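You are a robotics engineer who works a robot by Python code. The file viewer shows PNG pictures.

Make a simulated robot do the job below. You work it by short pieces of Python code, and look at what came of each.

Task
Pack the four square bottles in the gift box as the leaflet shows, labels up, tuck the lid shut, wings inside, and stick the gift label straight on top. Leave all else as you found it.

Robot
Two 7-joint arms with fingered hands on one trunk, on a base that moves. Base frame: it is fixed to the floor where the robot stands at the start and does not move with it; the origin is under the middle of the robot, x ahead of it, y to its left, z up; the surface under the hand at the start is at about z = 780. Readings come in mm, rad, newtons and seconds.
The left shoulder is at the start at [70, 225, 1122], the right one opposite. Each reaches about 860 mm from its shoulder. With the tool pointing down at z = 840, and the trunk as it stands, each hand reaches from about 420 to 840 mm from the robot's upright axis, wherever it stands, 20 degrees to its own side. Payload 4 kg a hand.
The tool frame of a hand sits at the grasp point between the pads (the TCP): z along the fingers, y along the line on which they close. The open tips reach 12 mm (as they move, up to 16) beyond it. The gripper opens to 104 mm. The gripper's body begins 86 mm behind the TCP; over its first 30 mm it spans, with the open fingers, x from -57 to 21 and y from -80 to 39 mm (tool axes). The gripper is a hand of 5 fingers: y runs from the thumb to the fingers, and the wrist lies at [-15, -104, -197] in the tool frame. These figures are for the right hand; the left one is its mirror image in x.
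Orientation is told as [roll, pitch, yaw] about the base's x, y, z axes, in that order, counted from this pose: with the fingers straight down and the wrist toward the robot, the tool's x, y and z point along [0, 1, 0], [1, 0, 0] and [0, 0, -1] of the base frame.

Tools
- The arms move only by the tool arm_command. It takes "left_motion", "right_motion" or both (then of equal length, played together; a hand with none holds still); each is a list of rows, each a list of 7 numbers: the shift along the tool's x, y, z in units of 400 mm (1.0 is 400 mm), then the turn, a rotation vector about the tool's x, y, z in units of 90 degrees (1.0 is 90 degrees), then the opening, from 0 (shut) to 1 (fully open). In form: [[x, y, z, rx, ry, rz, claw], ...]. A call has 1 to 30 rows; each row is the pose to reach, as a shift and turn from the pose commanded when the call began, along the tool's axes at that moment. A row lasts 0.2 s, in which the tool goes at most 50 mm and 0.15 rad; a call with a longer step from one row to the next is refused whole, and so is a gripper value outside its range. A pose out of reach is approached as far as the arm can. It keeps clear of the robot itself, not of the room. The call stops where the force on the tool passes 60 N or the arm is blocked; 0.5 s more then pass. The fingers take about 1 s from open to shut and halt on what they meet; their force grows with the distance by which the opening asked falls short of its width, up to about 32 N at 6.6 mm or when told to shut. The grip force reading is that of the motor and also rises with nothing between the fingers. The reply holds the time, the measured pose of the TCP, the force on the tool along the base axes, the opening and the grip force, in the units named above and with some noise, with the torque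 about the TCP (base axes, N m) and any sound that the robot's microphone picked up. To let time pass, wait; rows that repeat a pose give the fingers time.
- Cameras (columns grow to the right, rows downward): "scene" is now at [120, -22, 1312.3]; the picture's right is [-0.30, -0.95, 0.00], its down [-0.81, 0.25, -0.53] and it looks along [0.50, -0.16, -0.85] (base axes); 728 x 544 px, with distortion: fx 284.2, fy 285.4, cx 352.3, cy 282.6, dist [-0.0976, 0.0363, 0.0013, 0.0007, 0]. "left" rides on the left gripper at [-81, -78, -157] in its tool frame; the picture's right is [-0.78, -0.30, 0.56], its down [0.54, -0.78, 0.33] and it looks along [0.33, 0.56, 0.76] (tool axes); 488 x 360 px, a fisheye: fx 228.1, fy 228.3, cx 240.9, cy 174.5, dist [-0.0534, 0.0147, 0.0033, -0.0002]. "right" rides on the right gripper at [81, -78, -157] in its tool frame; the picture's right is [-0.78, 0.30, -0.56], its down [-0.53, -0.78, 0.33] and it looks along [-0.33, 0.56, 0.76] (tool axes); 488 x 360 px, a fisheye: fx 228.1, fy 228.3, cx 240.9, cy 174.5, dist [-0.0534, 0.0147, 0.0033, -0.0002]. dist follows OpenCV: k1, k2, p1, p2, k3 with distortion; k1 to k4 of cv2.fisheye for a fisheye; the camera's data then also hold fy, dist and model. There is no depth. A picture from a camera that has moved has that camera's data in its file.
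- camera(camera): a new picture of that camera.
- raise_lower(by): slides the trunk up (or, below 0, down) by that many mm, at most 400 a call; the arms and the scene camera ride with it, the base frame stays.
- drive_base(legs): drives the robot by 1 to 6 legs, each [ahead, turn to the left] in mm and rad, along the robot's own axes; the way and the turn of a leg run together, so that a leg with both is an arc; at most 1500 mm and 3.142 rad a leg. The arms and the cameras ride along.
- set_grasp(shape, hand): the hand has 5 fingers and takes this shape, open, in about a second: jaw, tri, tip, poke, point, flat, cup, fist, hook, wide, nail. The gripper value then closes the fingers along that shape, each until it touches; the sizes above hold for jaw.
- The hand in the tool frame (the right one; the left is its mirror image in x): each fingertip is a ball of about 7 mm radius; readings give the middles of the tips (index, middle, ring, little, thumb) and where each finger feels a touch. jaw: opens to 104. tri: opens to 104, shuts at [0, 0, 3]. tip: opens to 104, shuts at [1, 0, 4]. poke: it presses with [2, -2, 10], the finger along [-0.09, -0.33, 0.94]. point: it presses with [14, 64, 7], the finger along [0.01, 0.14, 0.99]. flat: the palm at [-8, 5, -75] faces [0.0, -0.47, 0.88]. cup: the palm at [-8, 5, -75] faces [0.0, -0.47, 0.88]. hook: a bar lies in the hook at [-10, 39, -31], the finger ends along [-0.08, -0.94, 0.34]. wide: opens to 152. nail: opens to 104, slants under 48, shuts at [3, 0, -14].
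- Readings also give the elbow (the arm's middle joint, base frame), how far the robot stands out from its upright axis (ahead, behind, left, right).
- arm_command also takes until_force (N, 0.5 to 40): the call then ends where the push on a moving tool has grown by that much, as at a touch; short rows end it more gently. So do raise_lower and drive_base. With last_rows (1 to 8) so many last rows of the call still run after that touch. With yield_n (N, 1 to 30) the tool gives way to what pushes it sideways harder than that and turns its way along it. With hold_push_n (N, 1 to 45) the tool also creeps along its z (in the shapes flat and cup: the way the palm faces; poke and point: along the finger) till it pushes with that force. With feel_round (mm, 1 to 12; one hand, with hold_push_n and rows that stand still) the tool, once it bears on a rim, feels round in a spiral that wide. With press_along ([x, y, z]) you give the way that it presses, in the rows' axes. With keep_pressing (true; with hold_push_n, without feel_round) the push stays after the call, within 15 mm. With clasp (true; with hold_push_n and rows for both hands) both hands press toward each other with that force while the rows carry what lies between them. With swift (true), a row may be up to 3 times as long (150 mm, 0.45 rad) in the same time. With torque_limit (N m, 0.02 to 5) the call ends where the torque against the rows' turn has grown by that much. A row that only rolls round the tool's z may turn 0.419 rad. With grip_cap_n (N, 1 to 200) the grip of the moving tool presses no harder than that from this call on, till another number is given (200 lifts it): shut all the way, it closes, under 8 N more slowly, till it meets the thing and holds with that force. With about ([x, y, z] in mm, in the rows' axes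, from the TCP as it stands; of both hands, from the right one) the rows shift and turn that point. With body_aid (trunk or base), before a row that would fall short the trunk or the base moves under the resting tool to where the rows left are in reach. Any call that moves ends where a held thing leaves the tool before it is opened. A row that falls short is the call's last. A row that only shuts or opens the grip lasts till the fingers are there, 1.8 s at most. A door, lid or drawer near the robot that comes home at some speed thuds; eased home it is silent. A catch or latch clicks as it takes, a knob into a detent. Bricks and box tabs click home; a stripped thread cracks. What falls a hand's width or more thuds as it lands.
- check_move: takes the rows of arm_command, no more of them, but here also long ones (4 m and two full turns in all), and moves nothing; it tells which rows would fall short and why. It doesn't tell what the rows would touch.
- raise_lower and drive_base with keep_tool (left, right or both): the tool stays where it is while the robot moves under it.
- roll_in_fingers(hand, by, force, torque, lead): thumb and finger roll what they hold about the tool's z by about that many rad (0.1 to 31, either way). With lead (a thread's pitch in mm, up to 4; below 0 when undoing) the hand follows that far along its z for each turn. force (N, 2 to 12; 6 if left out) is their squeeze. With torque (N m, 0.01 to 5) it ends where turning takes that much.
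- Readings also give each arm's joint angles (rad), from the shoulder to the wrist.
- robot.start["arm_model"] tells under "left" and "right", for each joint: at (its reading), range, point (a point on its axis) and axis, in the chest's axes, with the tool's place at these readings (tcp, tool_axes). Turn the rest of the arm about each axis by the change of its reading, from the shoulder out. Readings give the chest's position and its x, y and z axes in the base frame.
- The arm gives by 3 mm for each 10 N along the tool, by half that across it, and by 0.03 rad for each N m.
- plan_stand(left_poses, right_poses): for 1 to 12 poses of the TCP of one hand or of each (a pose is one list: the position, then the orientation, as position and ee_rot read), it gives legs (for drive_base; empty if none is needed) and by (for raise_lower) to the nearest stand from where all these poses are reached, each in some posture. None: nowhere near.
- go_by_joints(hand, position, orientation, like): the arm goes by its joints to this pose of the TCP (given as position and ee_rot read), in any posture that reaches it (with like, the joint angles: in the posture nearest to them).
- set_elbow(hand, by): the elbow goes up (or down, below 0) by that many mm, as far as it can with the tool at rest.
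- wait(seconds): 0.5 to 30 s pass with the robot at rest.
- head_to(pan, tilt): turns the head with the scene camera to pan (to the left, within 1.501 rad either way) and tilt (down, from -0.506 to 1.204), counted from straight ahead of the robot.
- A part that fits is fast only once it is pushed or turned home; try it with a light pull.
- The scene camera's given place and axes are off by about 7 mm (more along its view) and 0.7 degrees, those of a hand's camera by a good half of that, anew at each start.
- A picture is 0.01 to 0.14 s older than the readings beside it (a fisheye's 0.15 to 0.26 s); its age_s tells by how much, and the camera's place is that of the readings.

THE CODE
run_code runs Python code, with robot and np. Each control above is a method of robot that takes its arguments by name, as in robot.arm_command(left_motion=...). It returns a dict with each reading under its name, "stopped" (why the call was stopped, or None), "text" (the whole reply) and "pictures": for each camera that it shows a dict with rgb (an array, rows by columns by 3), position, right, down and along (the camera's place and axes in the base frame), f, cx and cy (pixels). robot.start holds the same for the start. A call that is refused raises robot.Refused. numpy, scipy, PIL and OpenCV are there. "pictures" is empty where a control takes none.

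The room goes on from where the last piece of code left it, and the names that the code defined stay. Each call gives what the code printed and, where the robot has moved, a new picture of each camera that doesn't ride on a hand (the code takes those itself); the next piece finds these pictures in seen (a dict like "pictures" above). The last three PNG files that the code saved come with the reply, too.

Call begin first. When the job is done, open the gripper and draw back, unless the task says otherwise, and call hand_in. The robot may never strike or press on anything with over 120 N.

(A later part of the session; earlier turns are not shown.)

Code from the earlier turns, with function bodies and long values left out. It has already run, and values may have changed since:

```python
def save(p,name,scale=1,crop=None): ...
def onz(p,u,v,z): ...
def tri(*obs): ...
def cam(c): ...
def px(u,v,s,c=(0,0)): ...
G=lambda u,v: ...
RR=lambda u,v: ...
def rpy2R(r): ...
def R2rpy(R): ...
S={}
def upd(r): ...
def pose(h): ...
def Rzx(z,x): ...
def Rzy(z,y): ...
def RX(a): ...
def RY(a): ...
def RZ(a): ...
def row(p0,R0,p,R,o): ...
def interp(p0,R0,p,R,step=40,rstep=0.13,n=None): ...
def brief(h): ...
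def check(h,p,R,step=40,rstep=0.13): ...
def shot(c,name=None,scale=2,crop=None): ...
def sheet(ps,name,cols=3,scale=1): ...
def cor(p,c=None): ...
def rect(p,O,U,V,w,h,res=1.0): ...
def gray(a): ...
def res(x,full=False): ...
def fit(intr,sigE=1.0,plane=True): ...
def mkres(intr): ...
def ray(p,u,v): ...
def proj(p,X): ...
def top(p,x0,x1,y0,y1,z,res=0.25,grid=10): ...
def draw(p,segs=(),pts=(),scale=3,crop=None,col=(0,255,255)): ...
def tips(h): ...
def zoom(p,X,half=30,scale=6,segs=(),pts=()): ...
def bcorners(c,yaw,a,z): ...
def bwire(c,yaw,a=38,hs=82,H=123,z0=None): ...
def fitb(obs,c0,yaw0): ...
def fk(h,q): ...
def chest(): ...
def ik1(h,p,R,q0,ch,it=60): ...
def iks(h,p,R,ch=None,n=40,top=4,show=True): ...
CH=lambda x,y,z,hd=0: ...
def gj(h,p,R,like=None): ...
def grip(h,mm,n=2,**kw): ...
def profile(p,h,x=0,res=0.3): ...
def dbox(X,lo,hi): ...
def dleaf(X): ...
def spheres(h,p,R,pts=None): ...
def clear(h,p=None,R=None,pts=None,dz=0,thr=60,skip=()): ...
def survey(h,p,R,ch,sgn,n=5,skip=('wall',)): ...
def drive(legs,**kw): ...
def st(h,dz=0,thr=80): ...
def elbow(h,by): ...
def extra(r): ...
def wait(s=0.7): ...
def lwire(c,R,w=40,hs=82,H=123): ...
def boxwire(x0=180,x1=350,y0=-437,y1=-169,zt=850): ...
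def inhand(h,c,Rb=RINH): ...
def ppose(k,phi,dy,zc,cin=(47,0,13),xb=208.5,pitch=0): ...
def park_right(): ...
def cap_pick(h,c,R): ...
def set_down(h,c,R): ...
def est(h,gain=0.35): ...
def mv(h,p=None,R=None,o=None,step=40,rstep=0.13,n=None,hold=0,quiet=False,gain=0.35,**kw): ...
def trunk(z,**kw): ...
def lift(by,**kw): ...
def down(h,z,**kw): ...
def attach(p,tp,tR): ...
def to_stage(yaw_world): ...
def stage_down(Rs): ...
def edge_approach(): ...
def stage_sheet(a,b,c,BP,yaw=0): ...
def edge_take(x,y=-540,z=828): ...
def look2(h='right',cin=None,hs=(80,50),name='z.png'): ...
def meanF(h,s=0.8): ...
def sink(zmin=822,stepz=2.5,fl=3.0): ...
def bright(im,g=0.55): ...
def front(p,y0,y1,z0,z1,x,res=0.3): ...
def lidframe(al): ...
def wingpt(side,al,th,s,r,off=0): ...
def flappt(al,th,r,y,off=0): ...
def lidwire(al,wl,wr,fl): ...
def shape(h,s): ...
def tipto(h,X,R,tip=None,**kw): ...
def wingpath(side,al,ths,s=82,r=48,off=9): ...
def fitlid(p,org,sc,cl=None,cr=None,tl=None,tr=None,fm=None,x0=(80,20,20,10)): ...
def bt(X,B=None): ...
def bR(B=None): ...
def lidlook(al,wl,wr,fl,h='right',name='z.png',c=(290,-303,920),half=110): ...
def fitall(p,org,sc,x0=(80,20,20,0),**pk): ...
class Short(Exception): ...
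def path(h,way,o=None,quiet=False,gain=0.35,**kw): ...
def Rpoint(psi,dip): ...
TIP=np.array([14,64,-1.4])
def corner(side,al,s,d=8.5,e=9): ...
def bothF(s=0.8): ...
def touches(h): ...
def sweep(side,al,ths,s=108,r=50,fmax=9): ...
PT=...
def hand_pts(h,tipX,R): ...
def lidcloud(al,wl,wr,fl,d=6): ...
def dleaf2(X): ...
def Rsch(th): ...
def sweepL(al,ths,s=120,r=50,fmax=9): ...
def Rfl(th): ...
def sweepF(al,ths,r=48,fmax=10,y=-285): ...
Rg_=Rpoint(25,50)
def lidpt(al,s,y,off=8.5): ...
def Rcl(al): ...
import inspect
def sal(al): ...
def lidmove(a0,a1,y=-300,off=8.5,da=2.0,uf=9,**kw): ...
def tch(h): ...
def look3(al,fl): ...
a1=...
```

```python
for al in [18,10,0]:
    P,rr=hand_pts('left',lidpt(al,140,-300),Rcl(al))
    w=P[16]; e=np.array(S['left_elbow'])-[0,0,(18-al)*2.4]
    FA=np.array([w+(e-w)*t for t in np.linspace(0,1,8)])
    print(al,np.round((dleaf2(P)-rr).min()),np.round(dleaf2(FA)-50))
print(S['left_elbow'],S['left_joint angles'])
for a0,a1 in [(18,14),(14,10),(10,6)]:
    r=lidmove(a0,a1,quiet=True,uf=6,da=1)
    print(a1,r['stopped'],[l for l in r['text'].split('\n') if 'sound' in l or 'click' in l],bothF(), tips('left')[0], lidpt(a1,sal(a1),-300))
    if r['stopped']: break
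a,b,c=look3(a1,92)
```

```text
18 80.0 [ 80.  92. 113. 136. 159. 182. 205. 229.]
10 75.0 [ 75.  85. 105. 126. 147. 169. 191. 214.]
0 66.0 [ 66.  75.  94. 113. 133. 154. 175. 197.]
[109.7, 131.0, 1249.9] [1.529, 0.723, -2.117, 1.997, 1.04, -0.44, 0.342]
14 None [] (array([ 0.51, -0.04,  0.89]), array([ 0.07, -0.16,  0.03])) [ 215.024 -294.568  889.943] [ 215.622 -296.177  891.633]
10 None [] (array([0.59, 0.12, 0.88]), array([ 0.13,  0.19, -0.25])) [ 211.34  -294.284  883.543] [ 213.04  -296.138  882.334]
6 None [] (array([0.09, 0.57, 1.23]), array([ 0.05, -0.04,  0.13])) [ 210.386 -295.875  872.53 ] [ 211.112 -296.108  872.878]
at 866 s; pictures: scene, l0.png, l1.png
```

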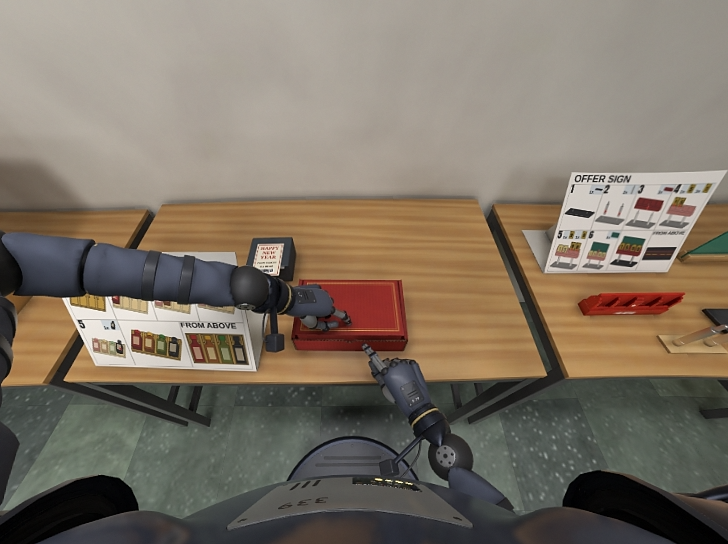

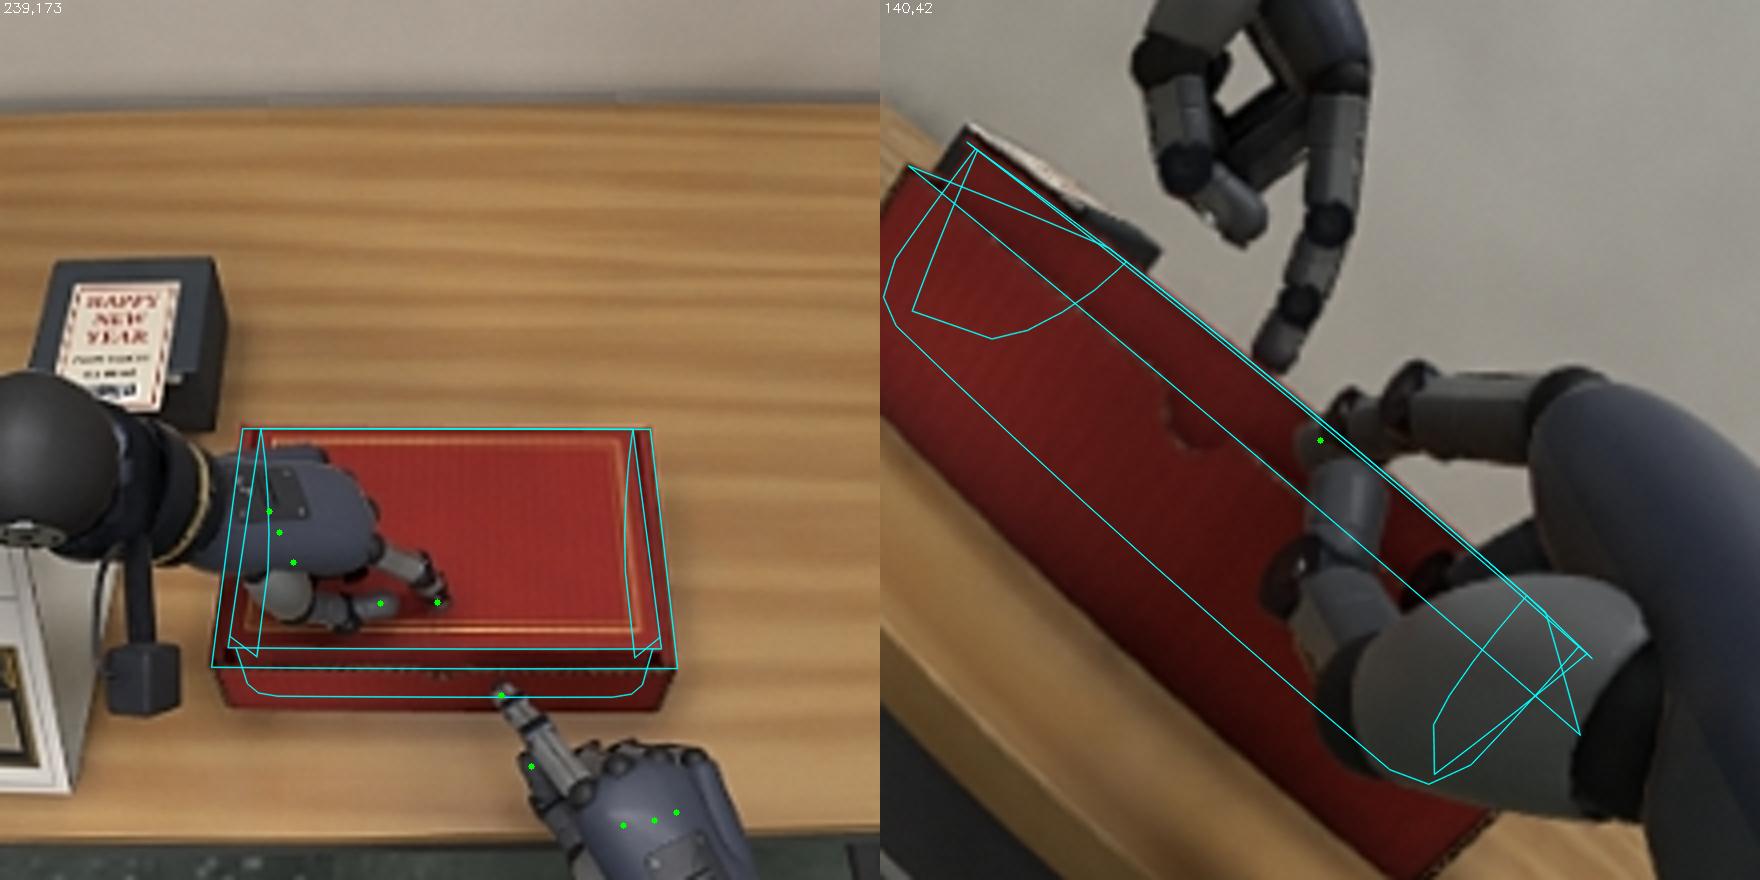

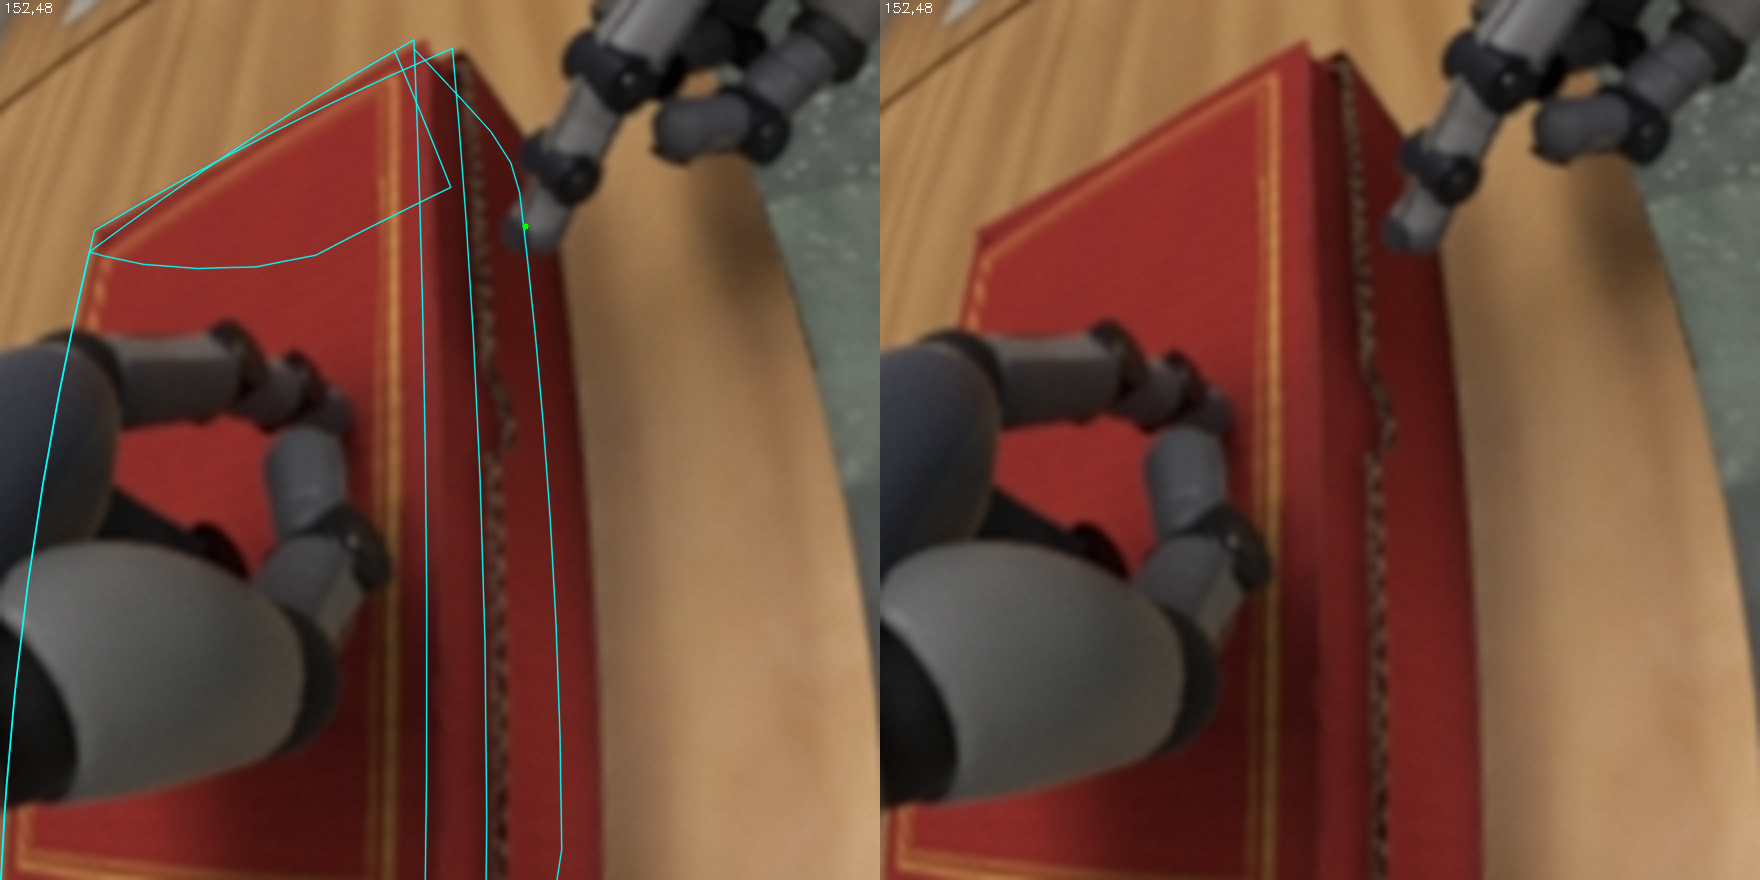

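```python
def snd(r): return [l for l in r['text'].split('\n') if any(k in l.lower() for k in ['sound','click','thud','heard','crack'])]
for a0,a1 in [(6,4),(4,3),(3,2),(2,1),(1,0),(0,-1),(-1,-2)]:
    r=lidmove(a0,a1,quiet=True,uf=8,da=0.5)
    s1=snd(r); F=bothF()[0]
    print(a1,r['stopped'],s1,F, tips('left')[0], lidpt(a1,sal(a1),-300))
    if r['stopped'] or F[2]>9: break
a,b,c=look3(0,90)
```

```text
4 None [] [-0.01 -0.07  1.25] [ 210.384 -295.87   866.728] [ 210.396 -296.097  868.106]
3 None [] [ 0.24 -0.62  0.93] [ 208.077 -293.846  864.328] [ 210.101 -296.093  865.711]
2 None [] [-0.23 -0.31  0.72] [ 209.643 -294.728  859.969] [ 209.848 -296.089  863.311]
1 None [] [-0.06 -0.39  1.03] [ 209.542 -293.63   858.122] [ 209.637 -296.086  860.907]
0 None [] [ 0.38 -0.59  0.97] [ 209.044 -294.944  858.145] [ 209.467 -296.083  858.5  ]
-1 None [] [-0.03  0.1   0.52] [ 208.321 -294.534  852.987] [ 209.34  -296.081  856.09 ]
-2 None [] [ 0.15 -0.4   1.43] [ 208.782 -293.942  852.163] [ 209.255 -296.08   853.679]
at 878 s; pictures: scene, l0.png, l1.png
```

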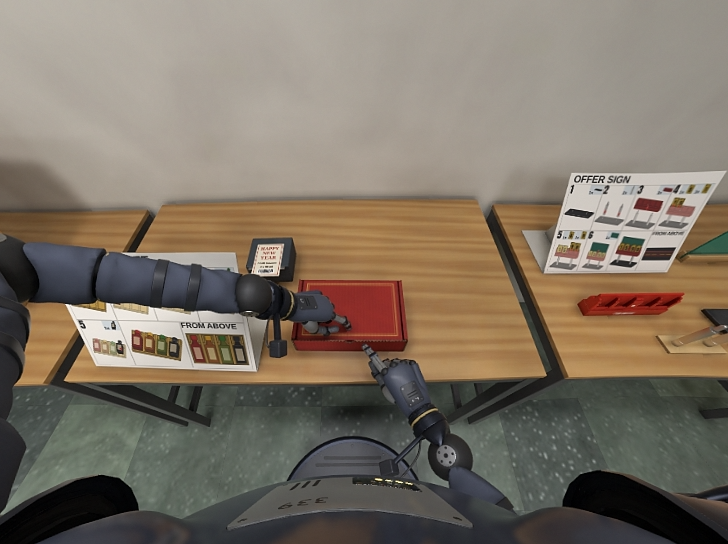

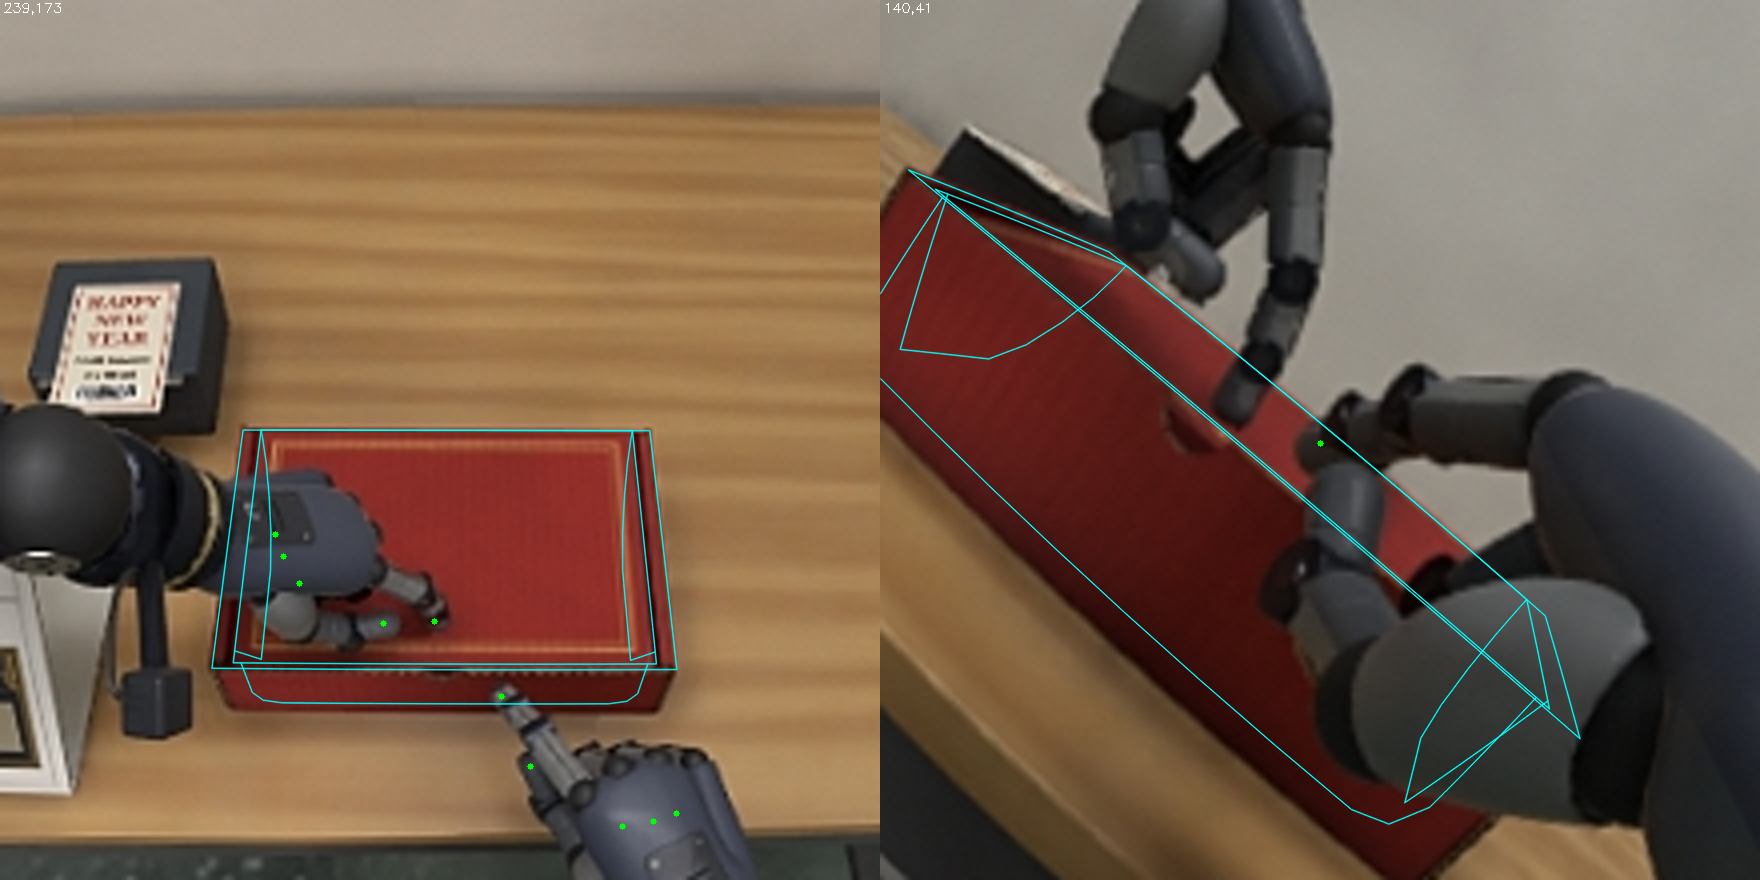

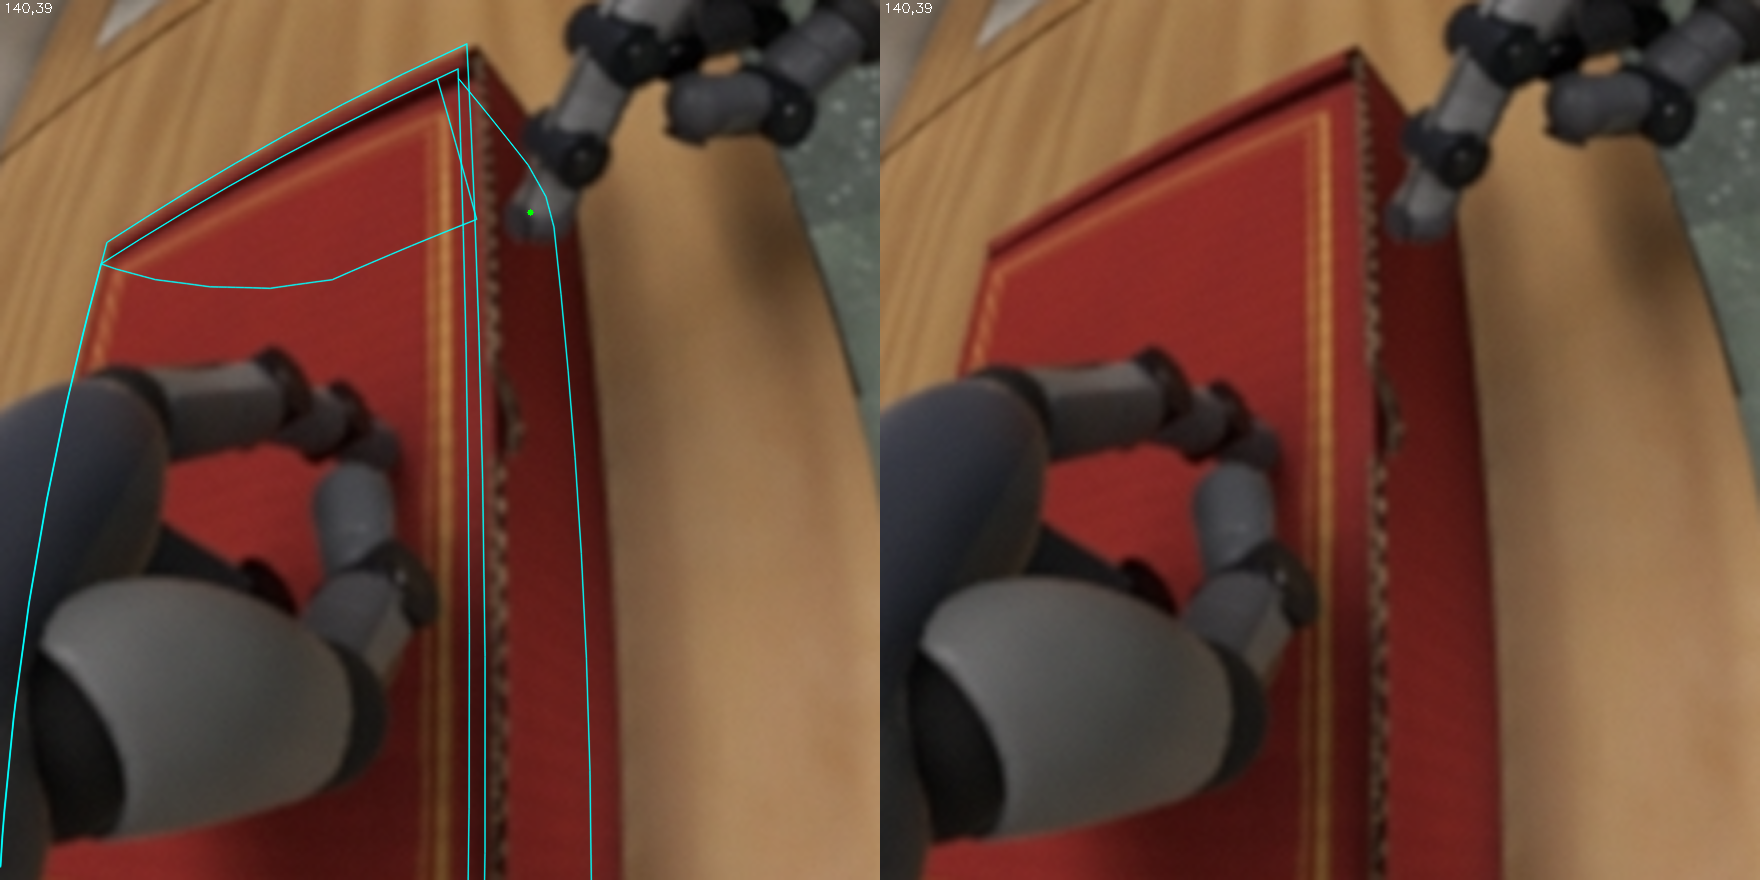

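```python
print(r['text'])
for a0,a1 in [(-2,-1),(-1,0),(0,1),(1,2),(2,4),(4,7),(7,12)]:
    r=lidmove(a0,a1,quiet=True,uf=8,da=1)
    s1=snd(r); F=bothF()[0]
    print(a1,r['stopped'],s1,F, tips('left')[0], tch('left')[0])
a,b,c=look3(0,90)
```

```text
time: 877.1
left_position: [199.1, -230.3, 852.2]
left_ee_rot: [-0.001, 0.004, -1.203]
left_wrist_force: [-0.3, -0.7, 0.8]
left_wrist_torque: [-0.12, -0.02, 0.01]
left_finger_gap: 0.0
left_gripper_force: 0.0
left_shape: point
left_fingertips: [[-13.7, 64.6, -0.2], [8.6, -7.1, -56.3], [24.4, -10.4, -62.9], [36.6, -10.4, -67.2], [-16.8, 31.0, -27.1]]
left_touch: [[-14.2, 64.2, 4.8], -, -, -, -]
left_joint angles: [1.388, 0.703, -2.1, 1.923, 0.909, -0.41, 0.379]
left_elbow: [106.8, 126.5, 1216.0]
right_position: [117.6, -363.8, 826.7]
right_ee_rot: [0.003, -0.694, 0.438]
right_wrist_force: [0.4, -0.7, 0.4]
right_wrist_torque: [0.0, 0.0, -0.01]
right_finger_gap: 0.0
right_gripper_force: 0.1
right_shape: point
right_fingertips: [[14.3, 63.2, -0.3], [-10.0, -7.0, -58.1], [-25.1, -9.7, -62.9], [-36.9, -9.7, -66.4], [18.1, 30.8, -27.1]]
right_joint angles: [-0.639, 0.246, -0.382, 2.011, -2.018, -0.017, 1.981]
right_elbow: [-328.8, -594.2, 1005.1]
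left joints allow a turn about the tool's z of: [0.175, -1.92]
trunk travel left (down, up): [-767.0, 173.0]
robot x, y, heading: [-223.3, -296.5, -0.005]
stands out: [487.0, 270.0, 501.0, 365.0]
chest position: [-219.9, -298.8, 1273.3]
chest axes: [[1.0, -0.0049, 0.0001], [0.0049, 1.0, -0.0001], [-0.0001, 0.0001, 1.0]]
head pan, tilt: [0.002, 0.951]
-1 None [] [0.   0.   0.51] [ 208.895 -292.777  852.63 ] [-14.3, 61.7, 7.1]
0 None [] [0.08 0.14 0.7 ] [ 209.809 -295.095  855.923] [-14.2, 63.4, 5.9]
1 None [] [-0.12 -0.09  0.52] [ 209.272 -294.935  858.578] [-13.9, 64.4, 6.6]
2 None [] [-0.22 -0.14  1.03] [ 210.372 -294.042  863.084] [-13.4, 61.4, 6.4]
4 None [] [-0.05  0.13  0.41] [ 209.572 -296.089  866.972] [-15.3, 63.5, 5.5]
7 None [] [ 0.22 -0.15  0.08] [ 211.753 -293.206  873.071] None
12 None [] [ 0.22 -0.25  0.16] [ 214.691 -293.515  885.042] None
at 890 s; pictures: scene, l0.png, l1.png
```

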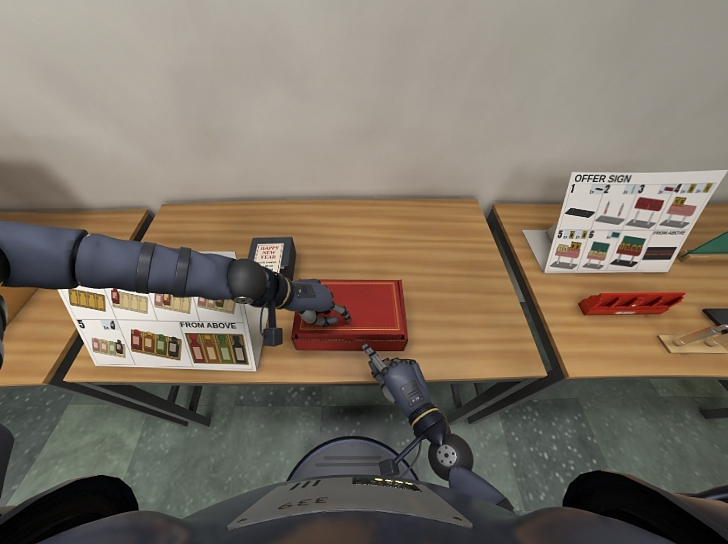

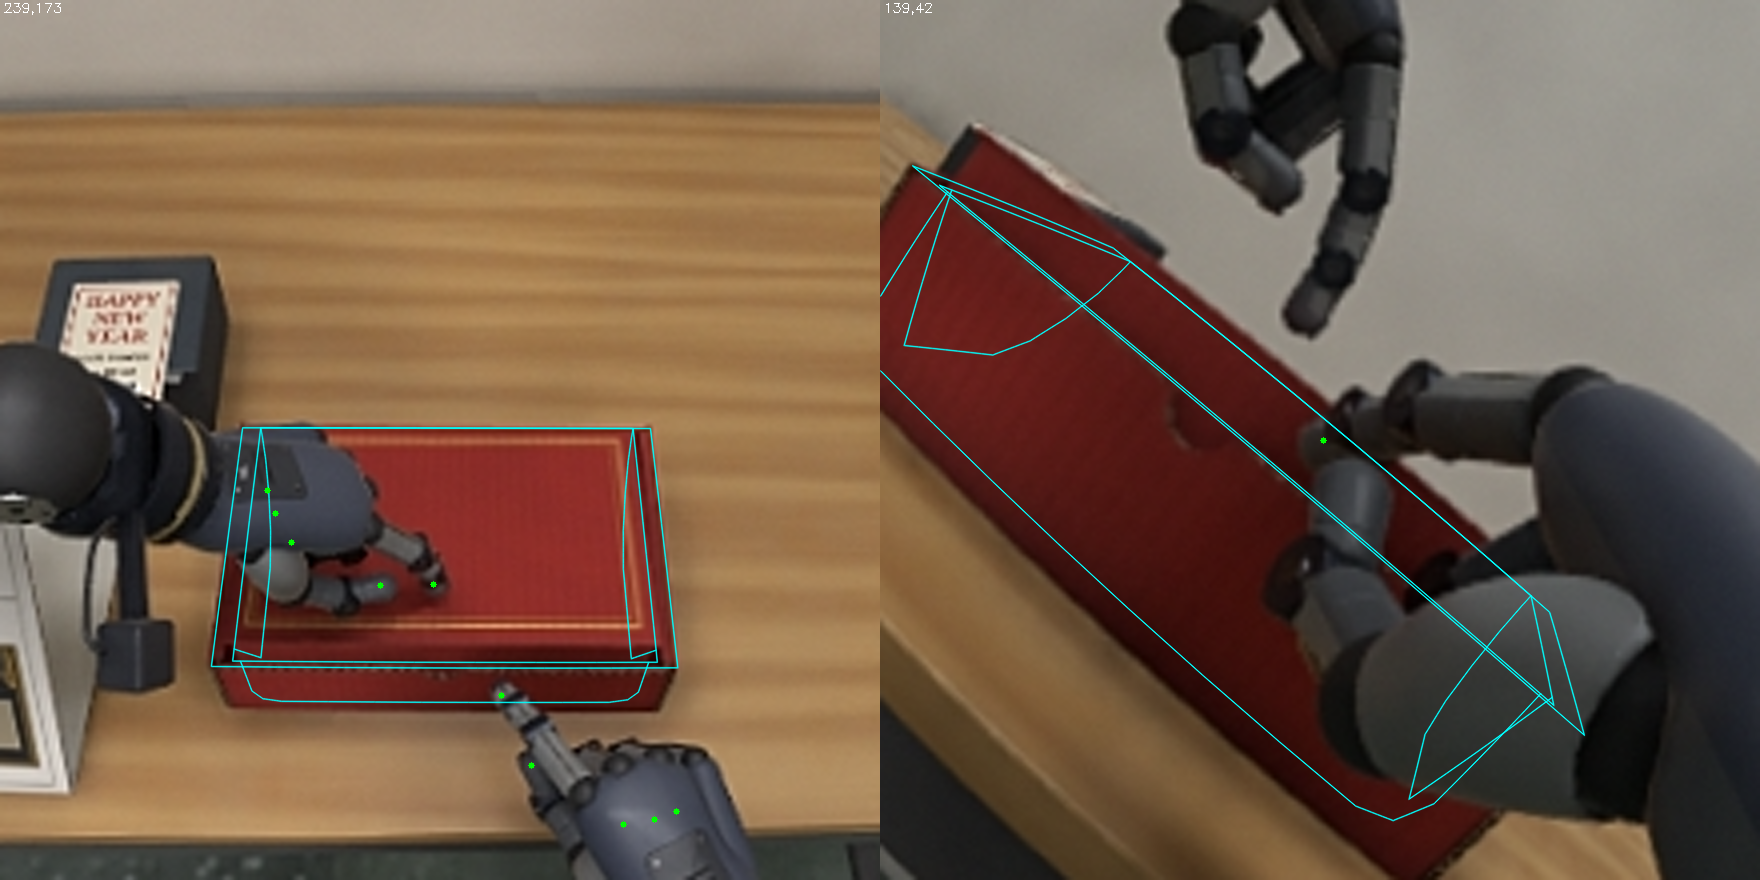

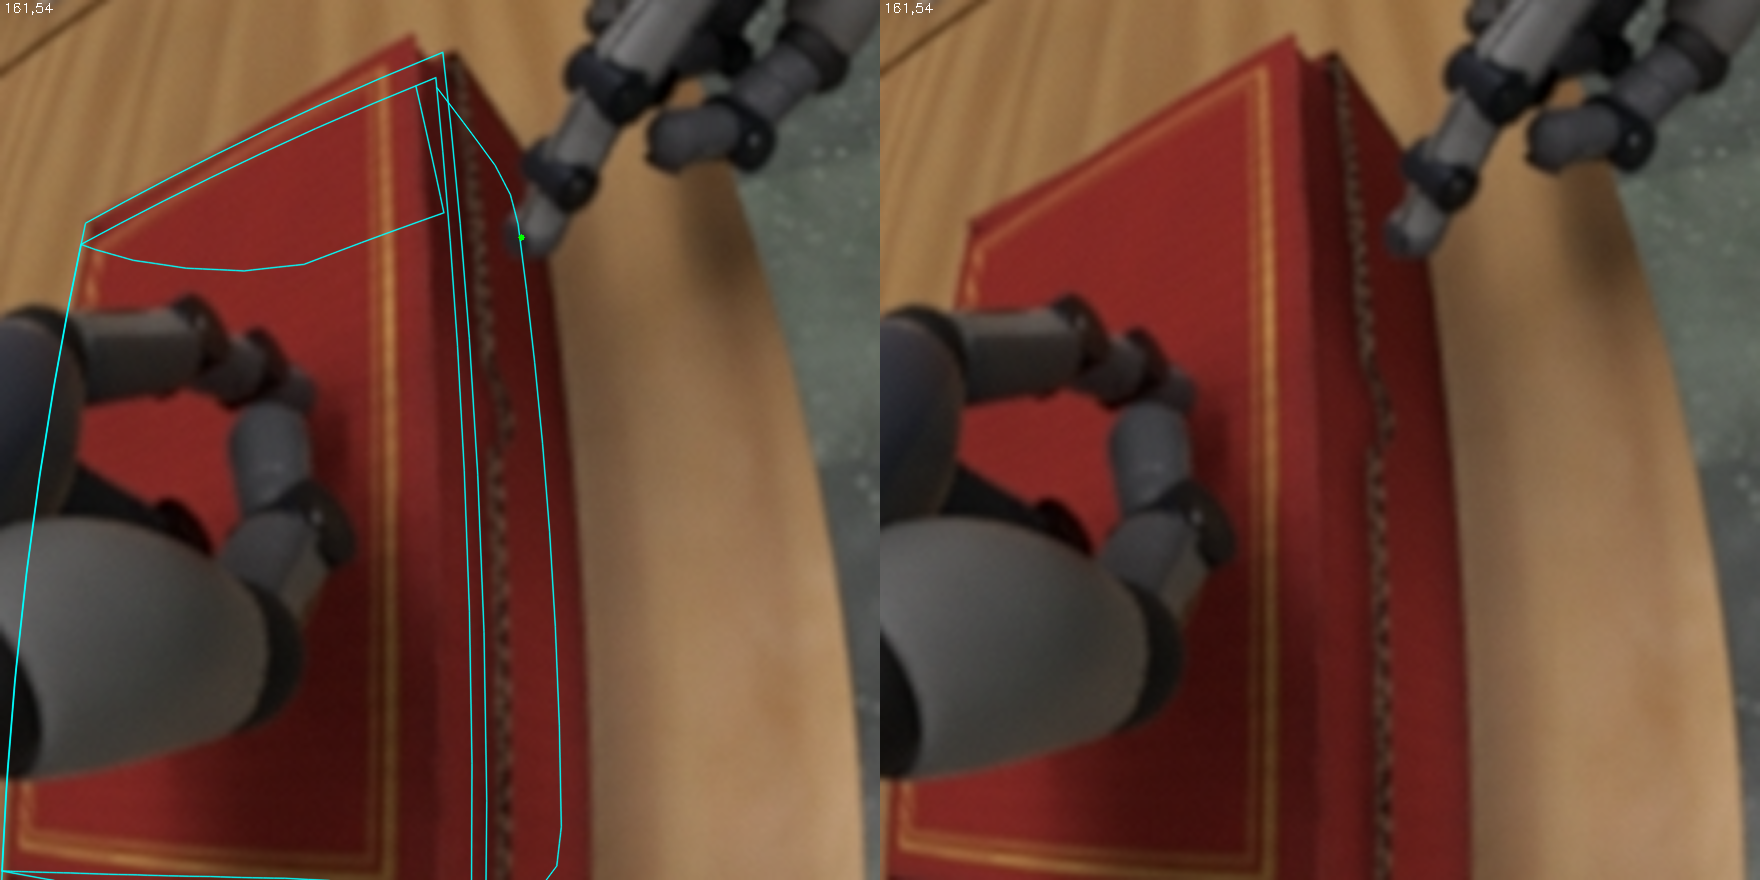

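```python
def sal(al): return 138+12*np.clip((al-24)/72,0,1)
def stepdown(seq,uf=8,Fmax=7):
    for a0,a1 in zip(seq[:-1],seq[1:]):
        r=lidmove(a0,a1,quiet=True,uf=uf,da=0.5 if abs(a1-a0)<=1.01 else 1.5)
        s1=snd(r); r2=upd(robot.wait(seconds=1.0)); F=np.array(r2['left_mean force'])
        print(a1,r['stopped'],s1,snd(r2),F, tips('left')[0], tch('left')[0])
        if r['stopped'] or F[2]>Fmax: break
    return a1
al=stepdown([12,4,0,-2,-3,-4,-5,-6])
a,b,c=look3(al,90)
```

```text
4 None [] [] [-0.02  0.43  0.32] [ 210.693 -296.567  867.552] [-14.2, 63.0, 6.1]
0 None [] [] [-0.16  0.36  0.34] [ 208.392 -294.304  858.873] [-14.1, 63.2, 6.2]
-2 None [] [] [-0.22 -0.01  1.  ] [ 207.663 -294.08   854.274] [-13.1, 62.8, 5.9]
-3 None [] [] [-0.68  0.18  3.43] [ 208.45  -295.769  851.452] [-12.4, 65.3, 4.8]
-4 None [] [] [-0.97  1.66  7.73] [ 209.444 -295.011  850.812] [-12.8, 65.9, 6.0]
at 900 s; pictures: scene, l0.png, l1.png
```

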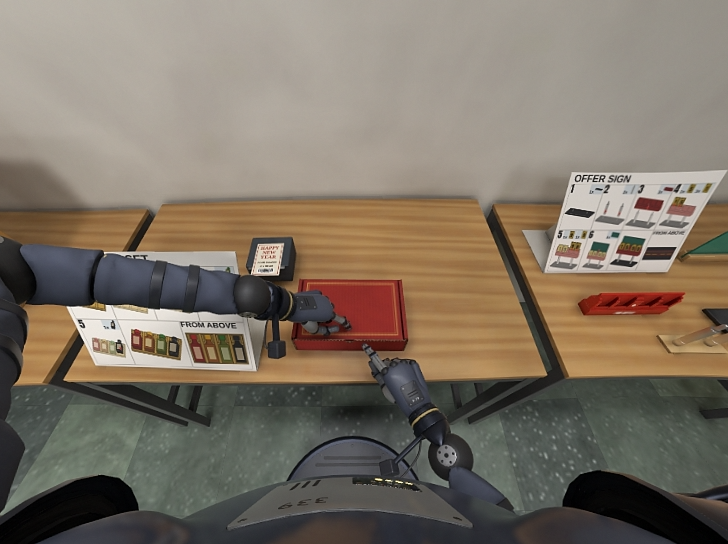

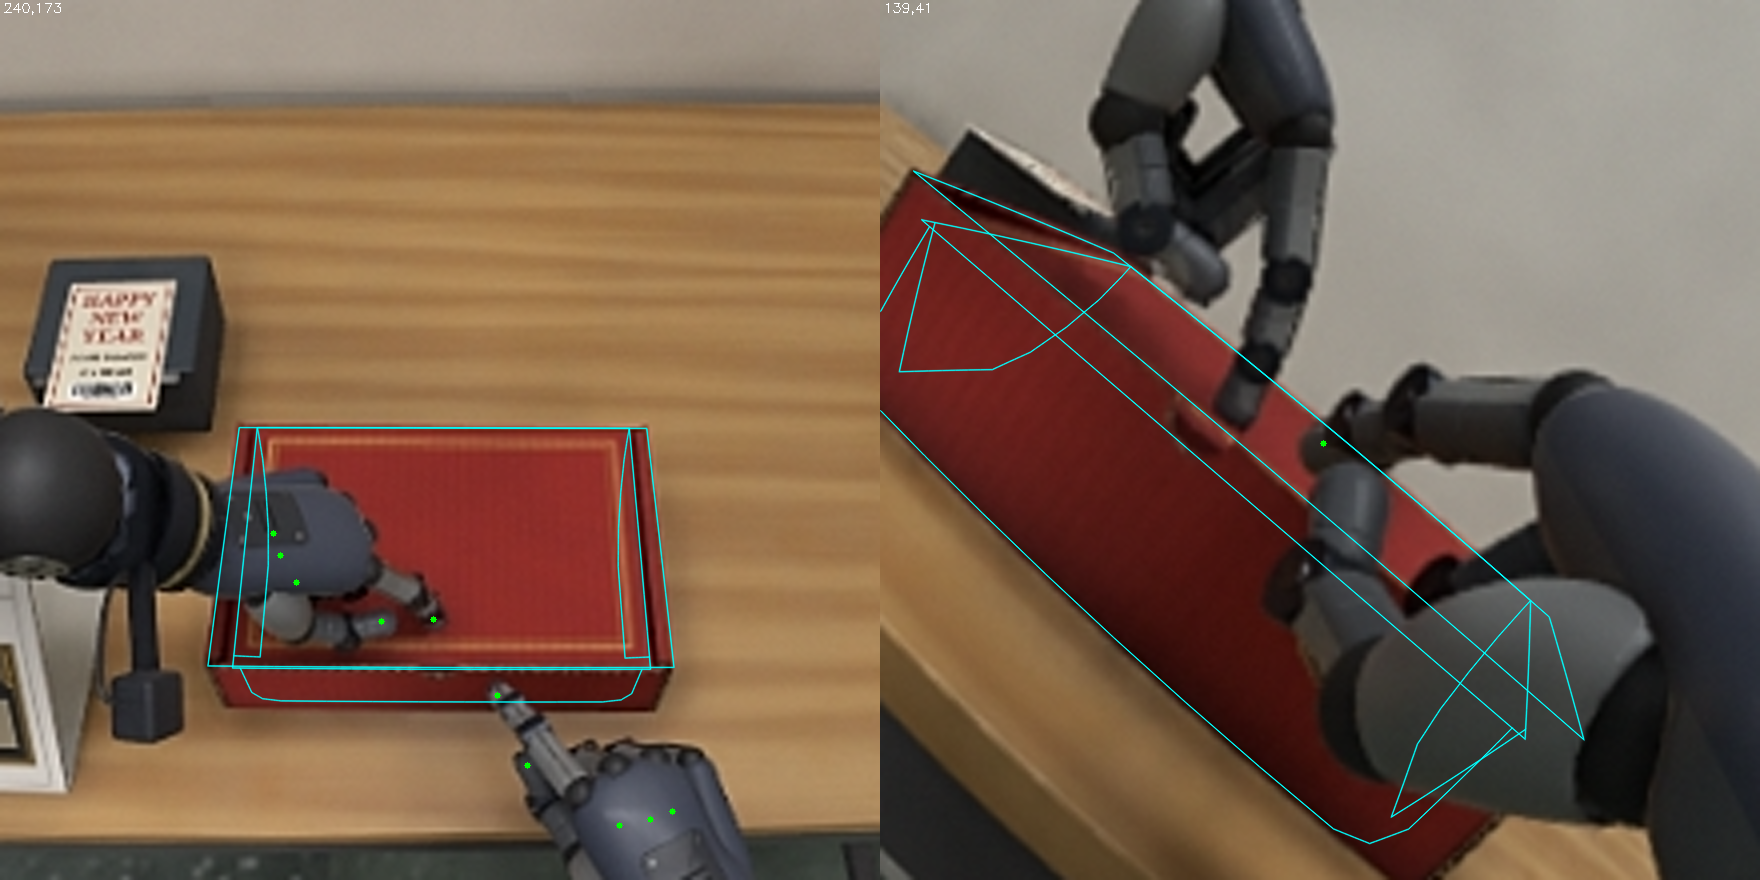

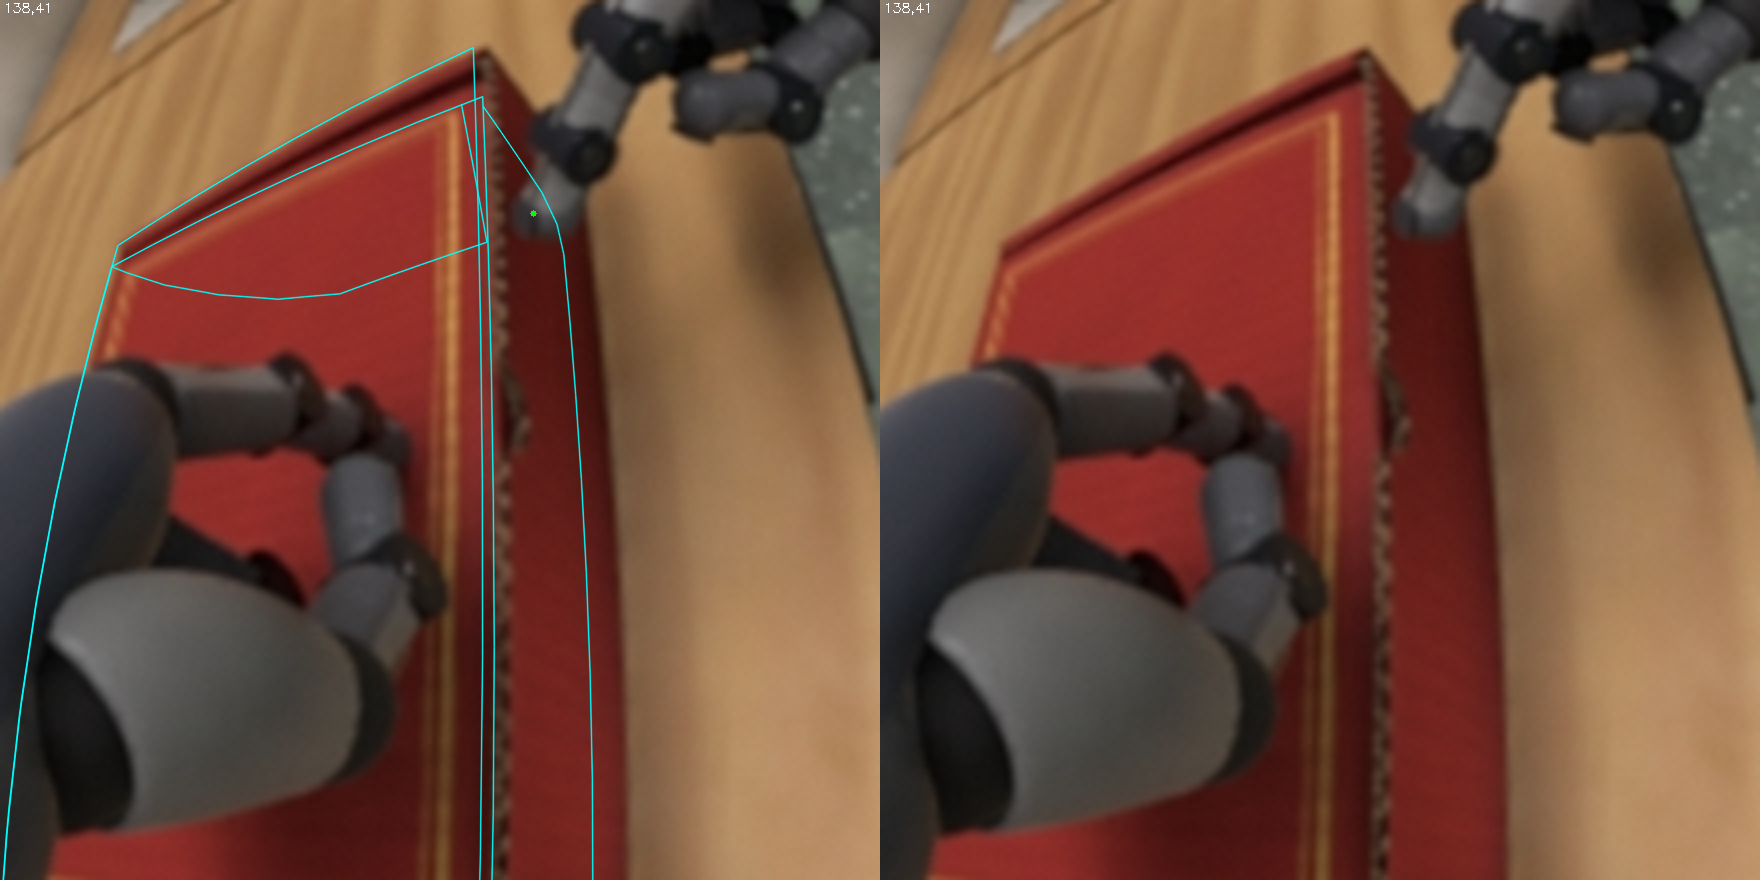

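```python
for i in range(3):
    r=upd(robot.wait(seconds=10)); print(r['left_mean force'],snd(r))
al=stepdown([-4,-3,-2,-1,0,1,2,3,4,5,6,7,12],Fmax=20)
a,b,c=look3(6,97)
```

```text
[-0.74, 1.05, 6.74] []
[-0.39, 0.32, 6.67] []
[-0.35, 0.14, 6.56] []
-3 None [] [] [ 0.3  -0.39  4.23] [ 209.523 -296.102  852.05 ] [-12.1, 66.7, 3.7]
-2 None [] [] [-0.19  0.34  3.66] [ 206.248 -292.332  851.422] [-12.3, 63.4, 6.1]
-1 None [] [] [-0.02  0.16  0.65] [ 207.402 -295.975  853.636] [-12.9, 63.3, 6.0]
0 None [] [] [-0.26 -0.26  0.99] [ 209.002 -293.375  855.936] [-13.5, 62.8, 5.7]
1 None [] [] [ 0.11 -0.47  0.98] [ 208.176 -292.861  857.544] [-14.2, 62.0, 5.7]
2 None [] [] [-0.22  0.11  0.74] [ 209.855 -291.911  860.642] [-13.1, 62.1, 6.3]
3 None [] [] [0.   0.37 0.51] [ 210.043 -295.691  863.005] [-14.4, 64.2, 6.3]
4 None [] [] [ 0.05 -0.16  0.48] [ 208.738 -291.773  865.725] [-13.6, 61.0, 6.8]
5 None [] [] [0.1  0.17 0.55] [ 212.542 -294.004  866.834] [-14.3, 63.1, 5.5]
6 None [] [] [-0.06 -0.35  0.43] [ 211.16  -296.981  870.934] [-15.6, 61.3, 6.6]
7 None [] [] [0.14 0.14 0.23] [ 212.56  -295.181  874.507] [-14.4, 62.3, 5.7]
12 None [] [] [-0.2  -0.12  0.21] [ 215.122 -293.892  885.711] None
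at 952 s; pictures: scene, l0.png, l1.png
```

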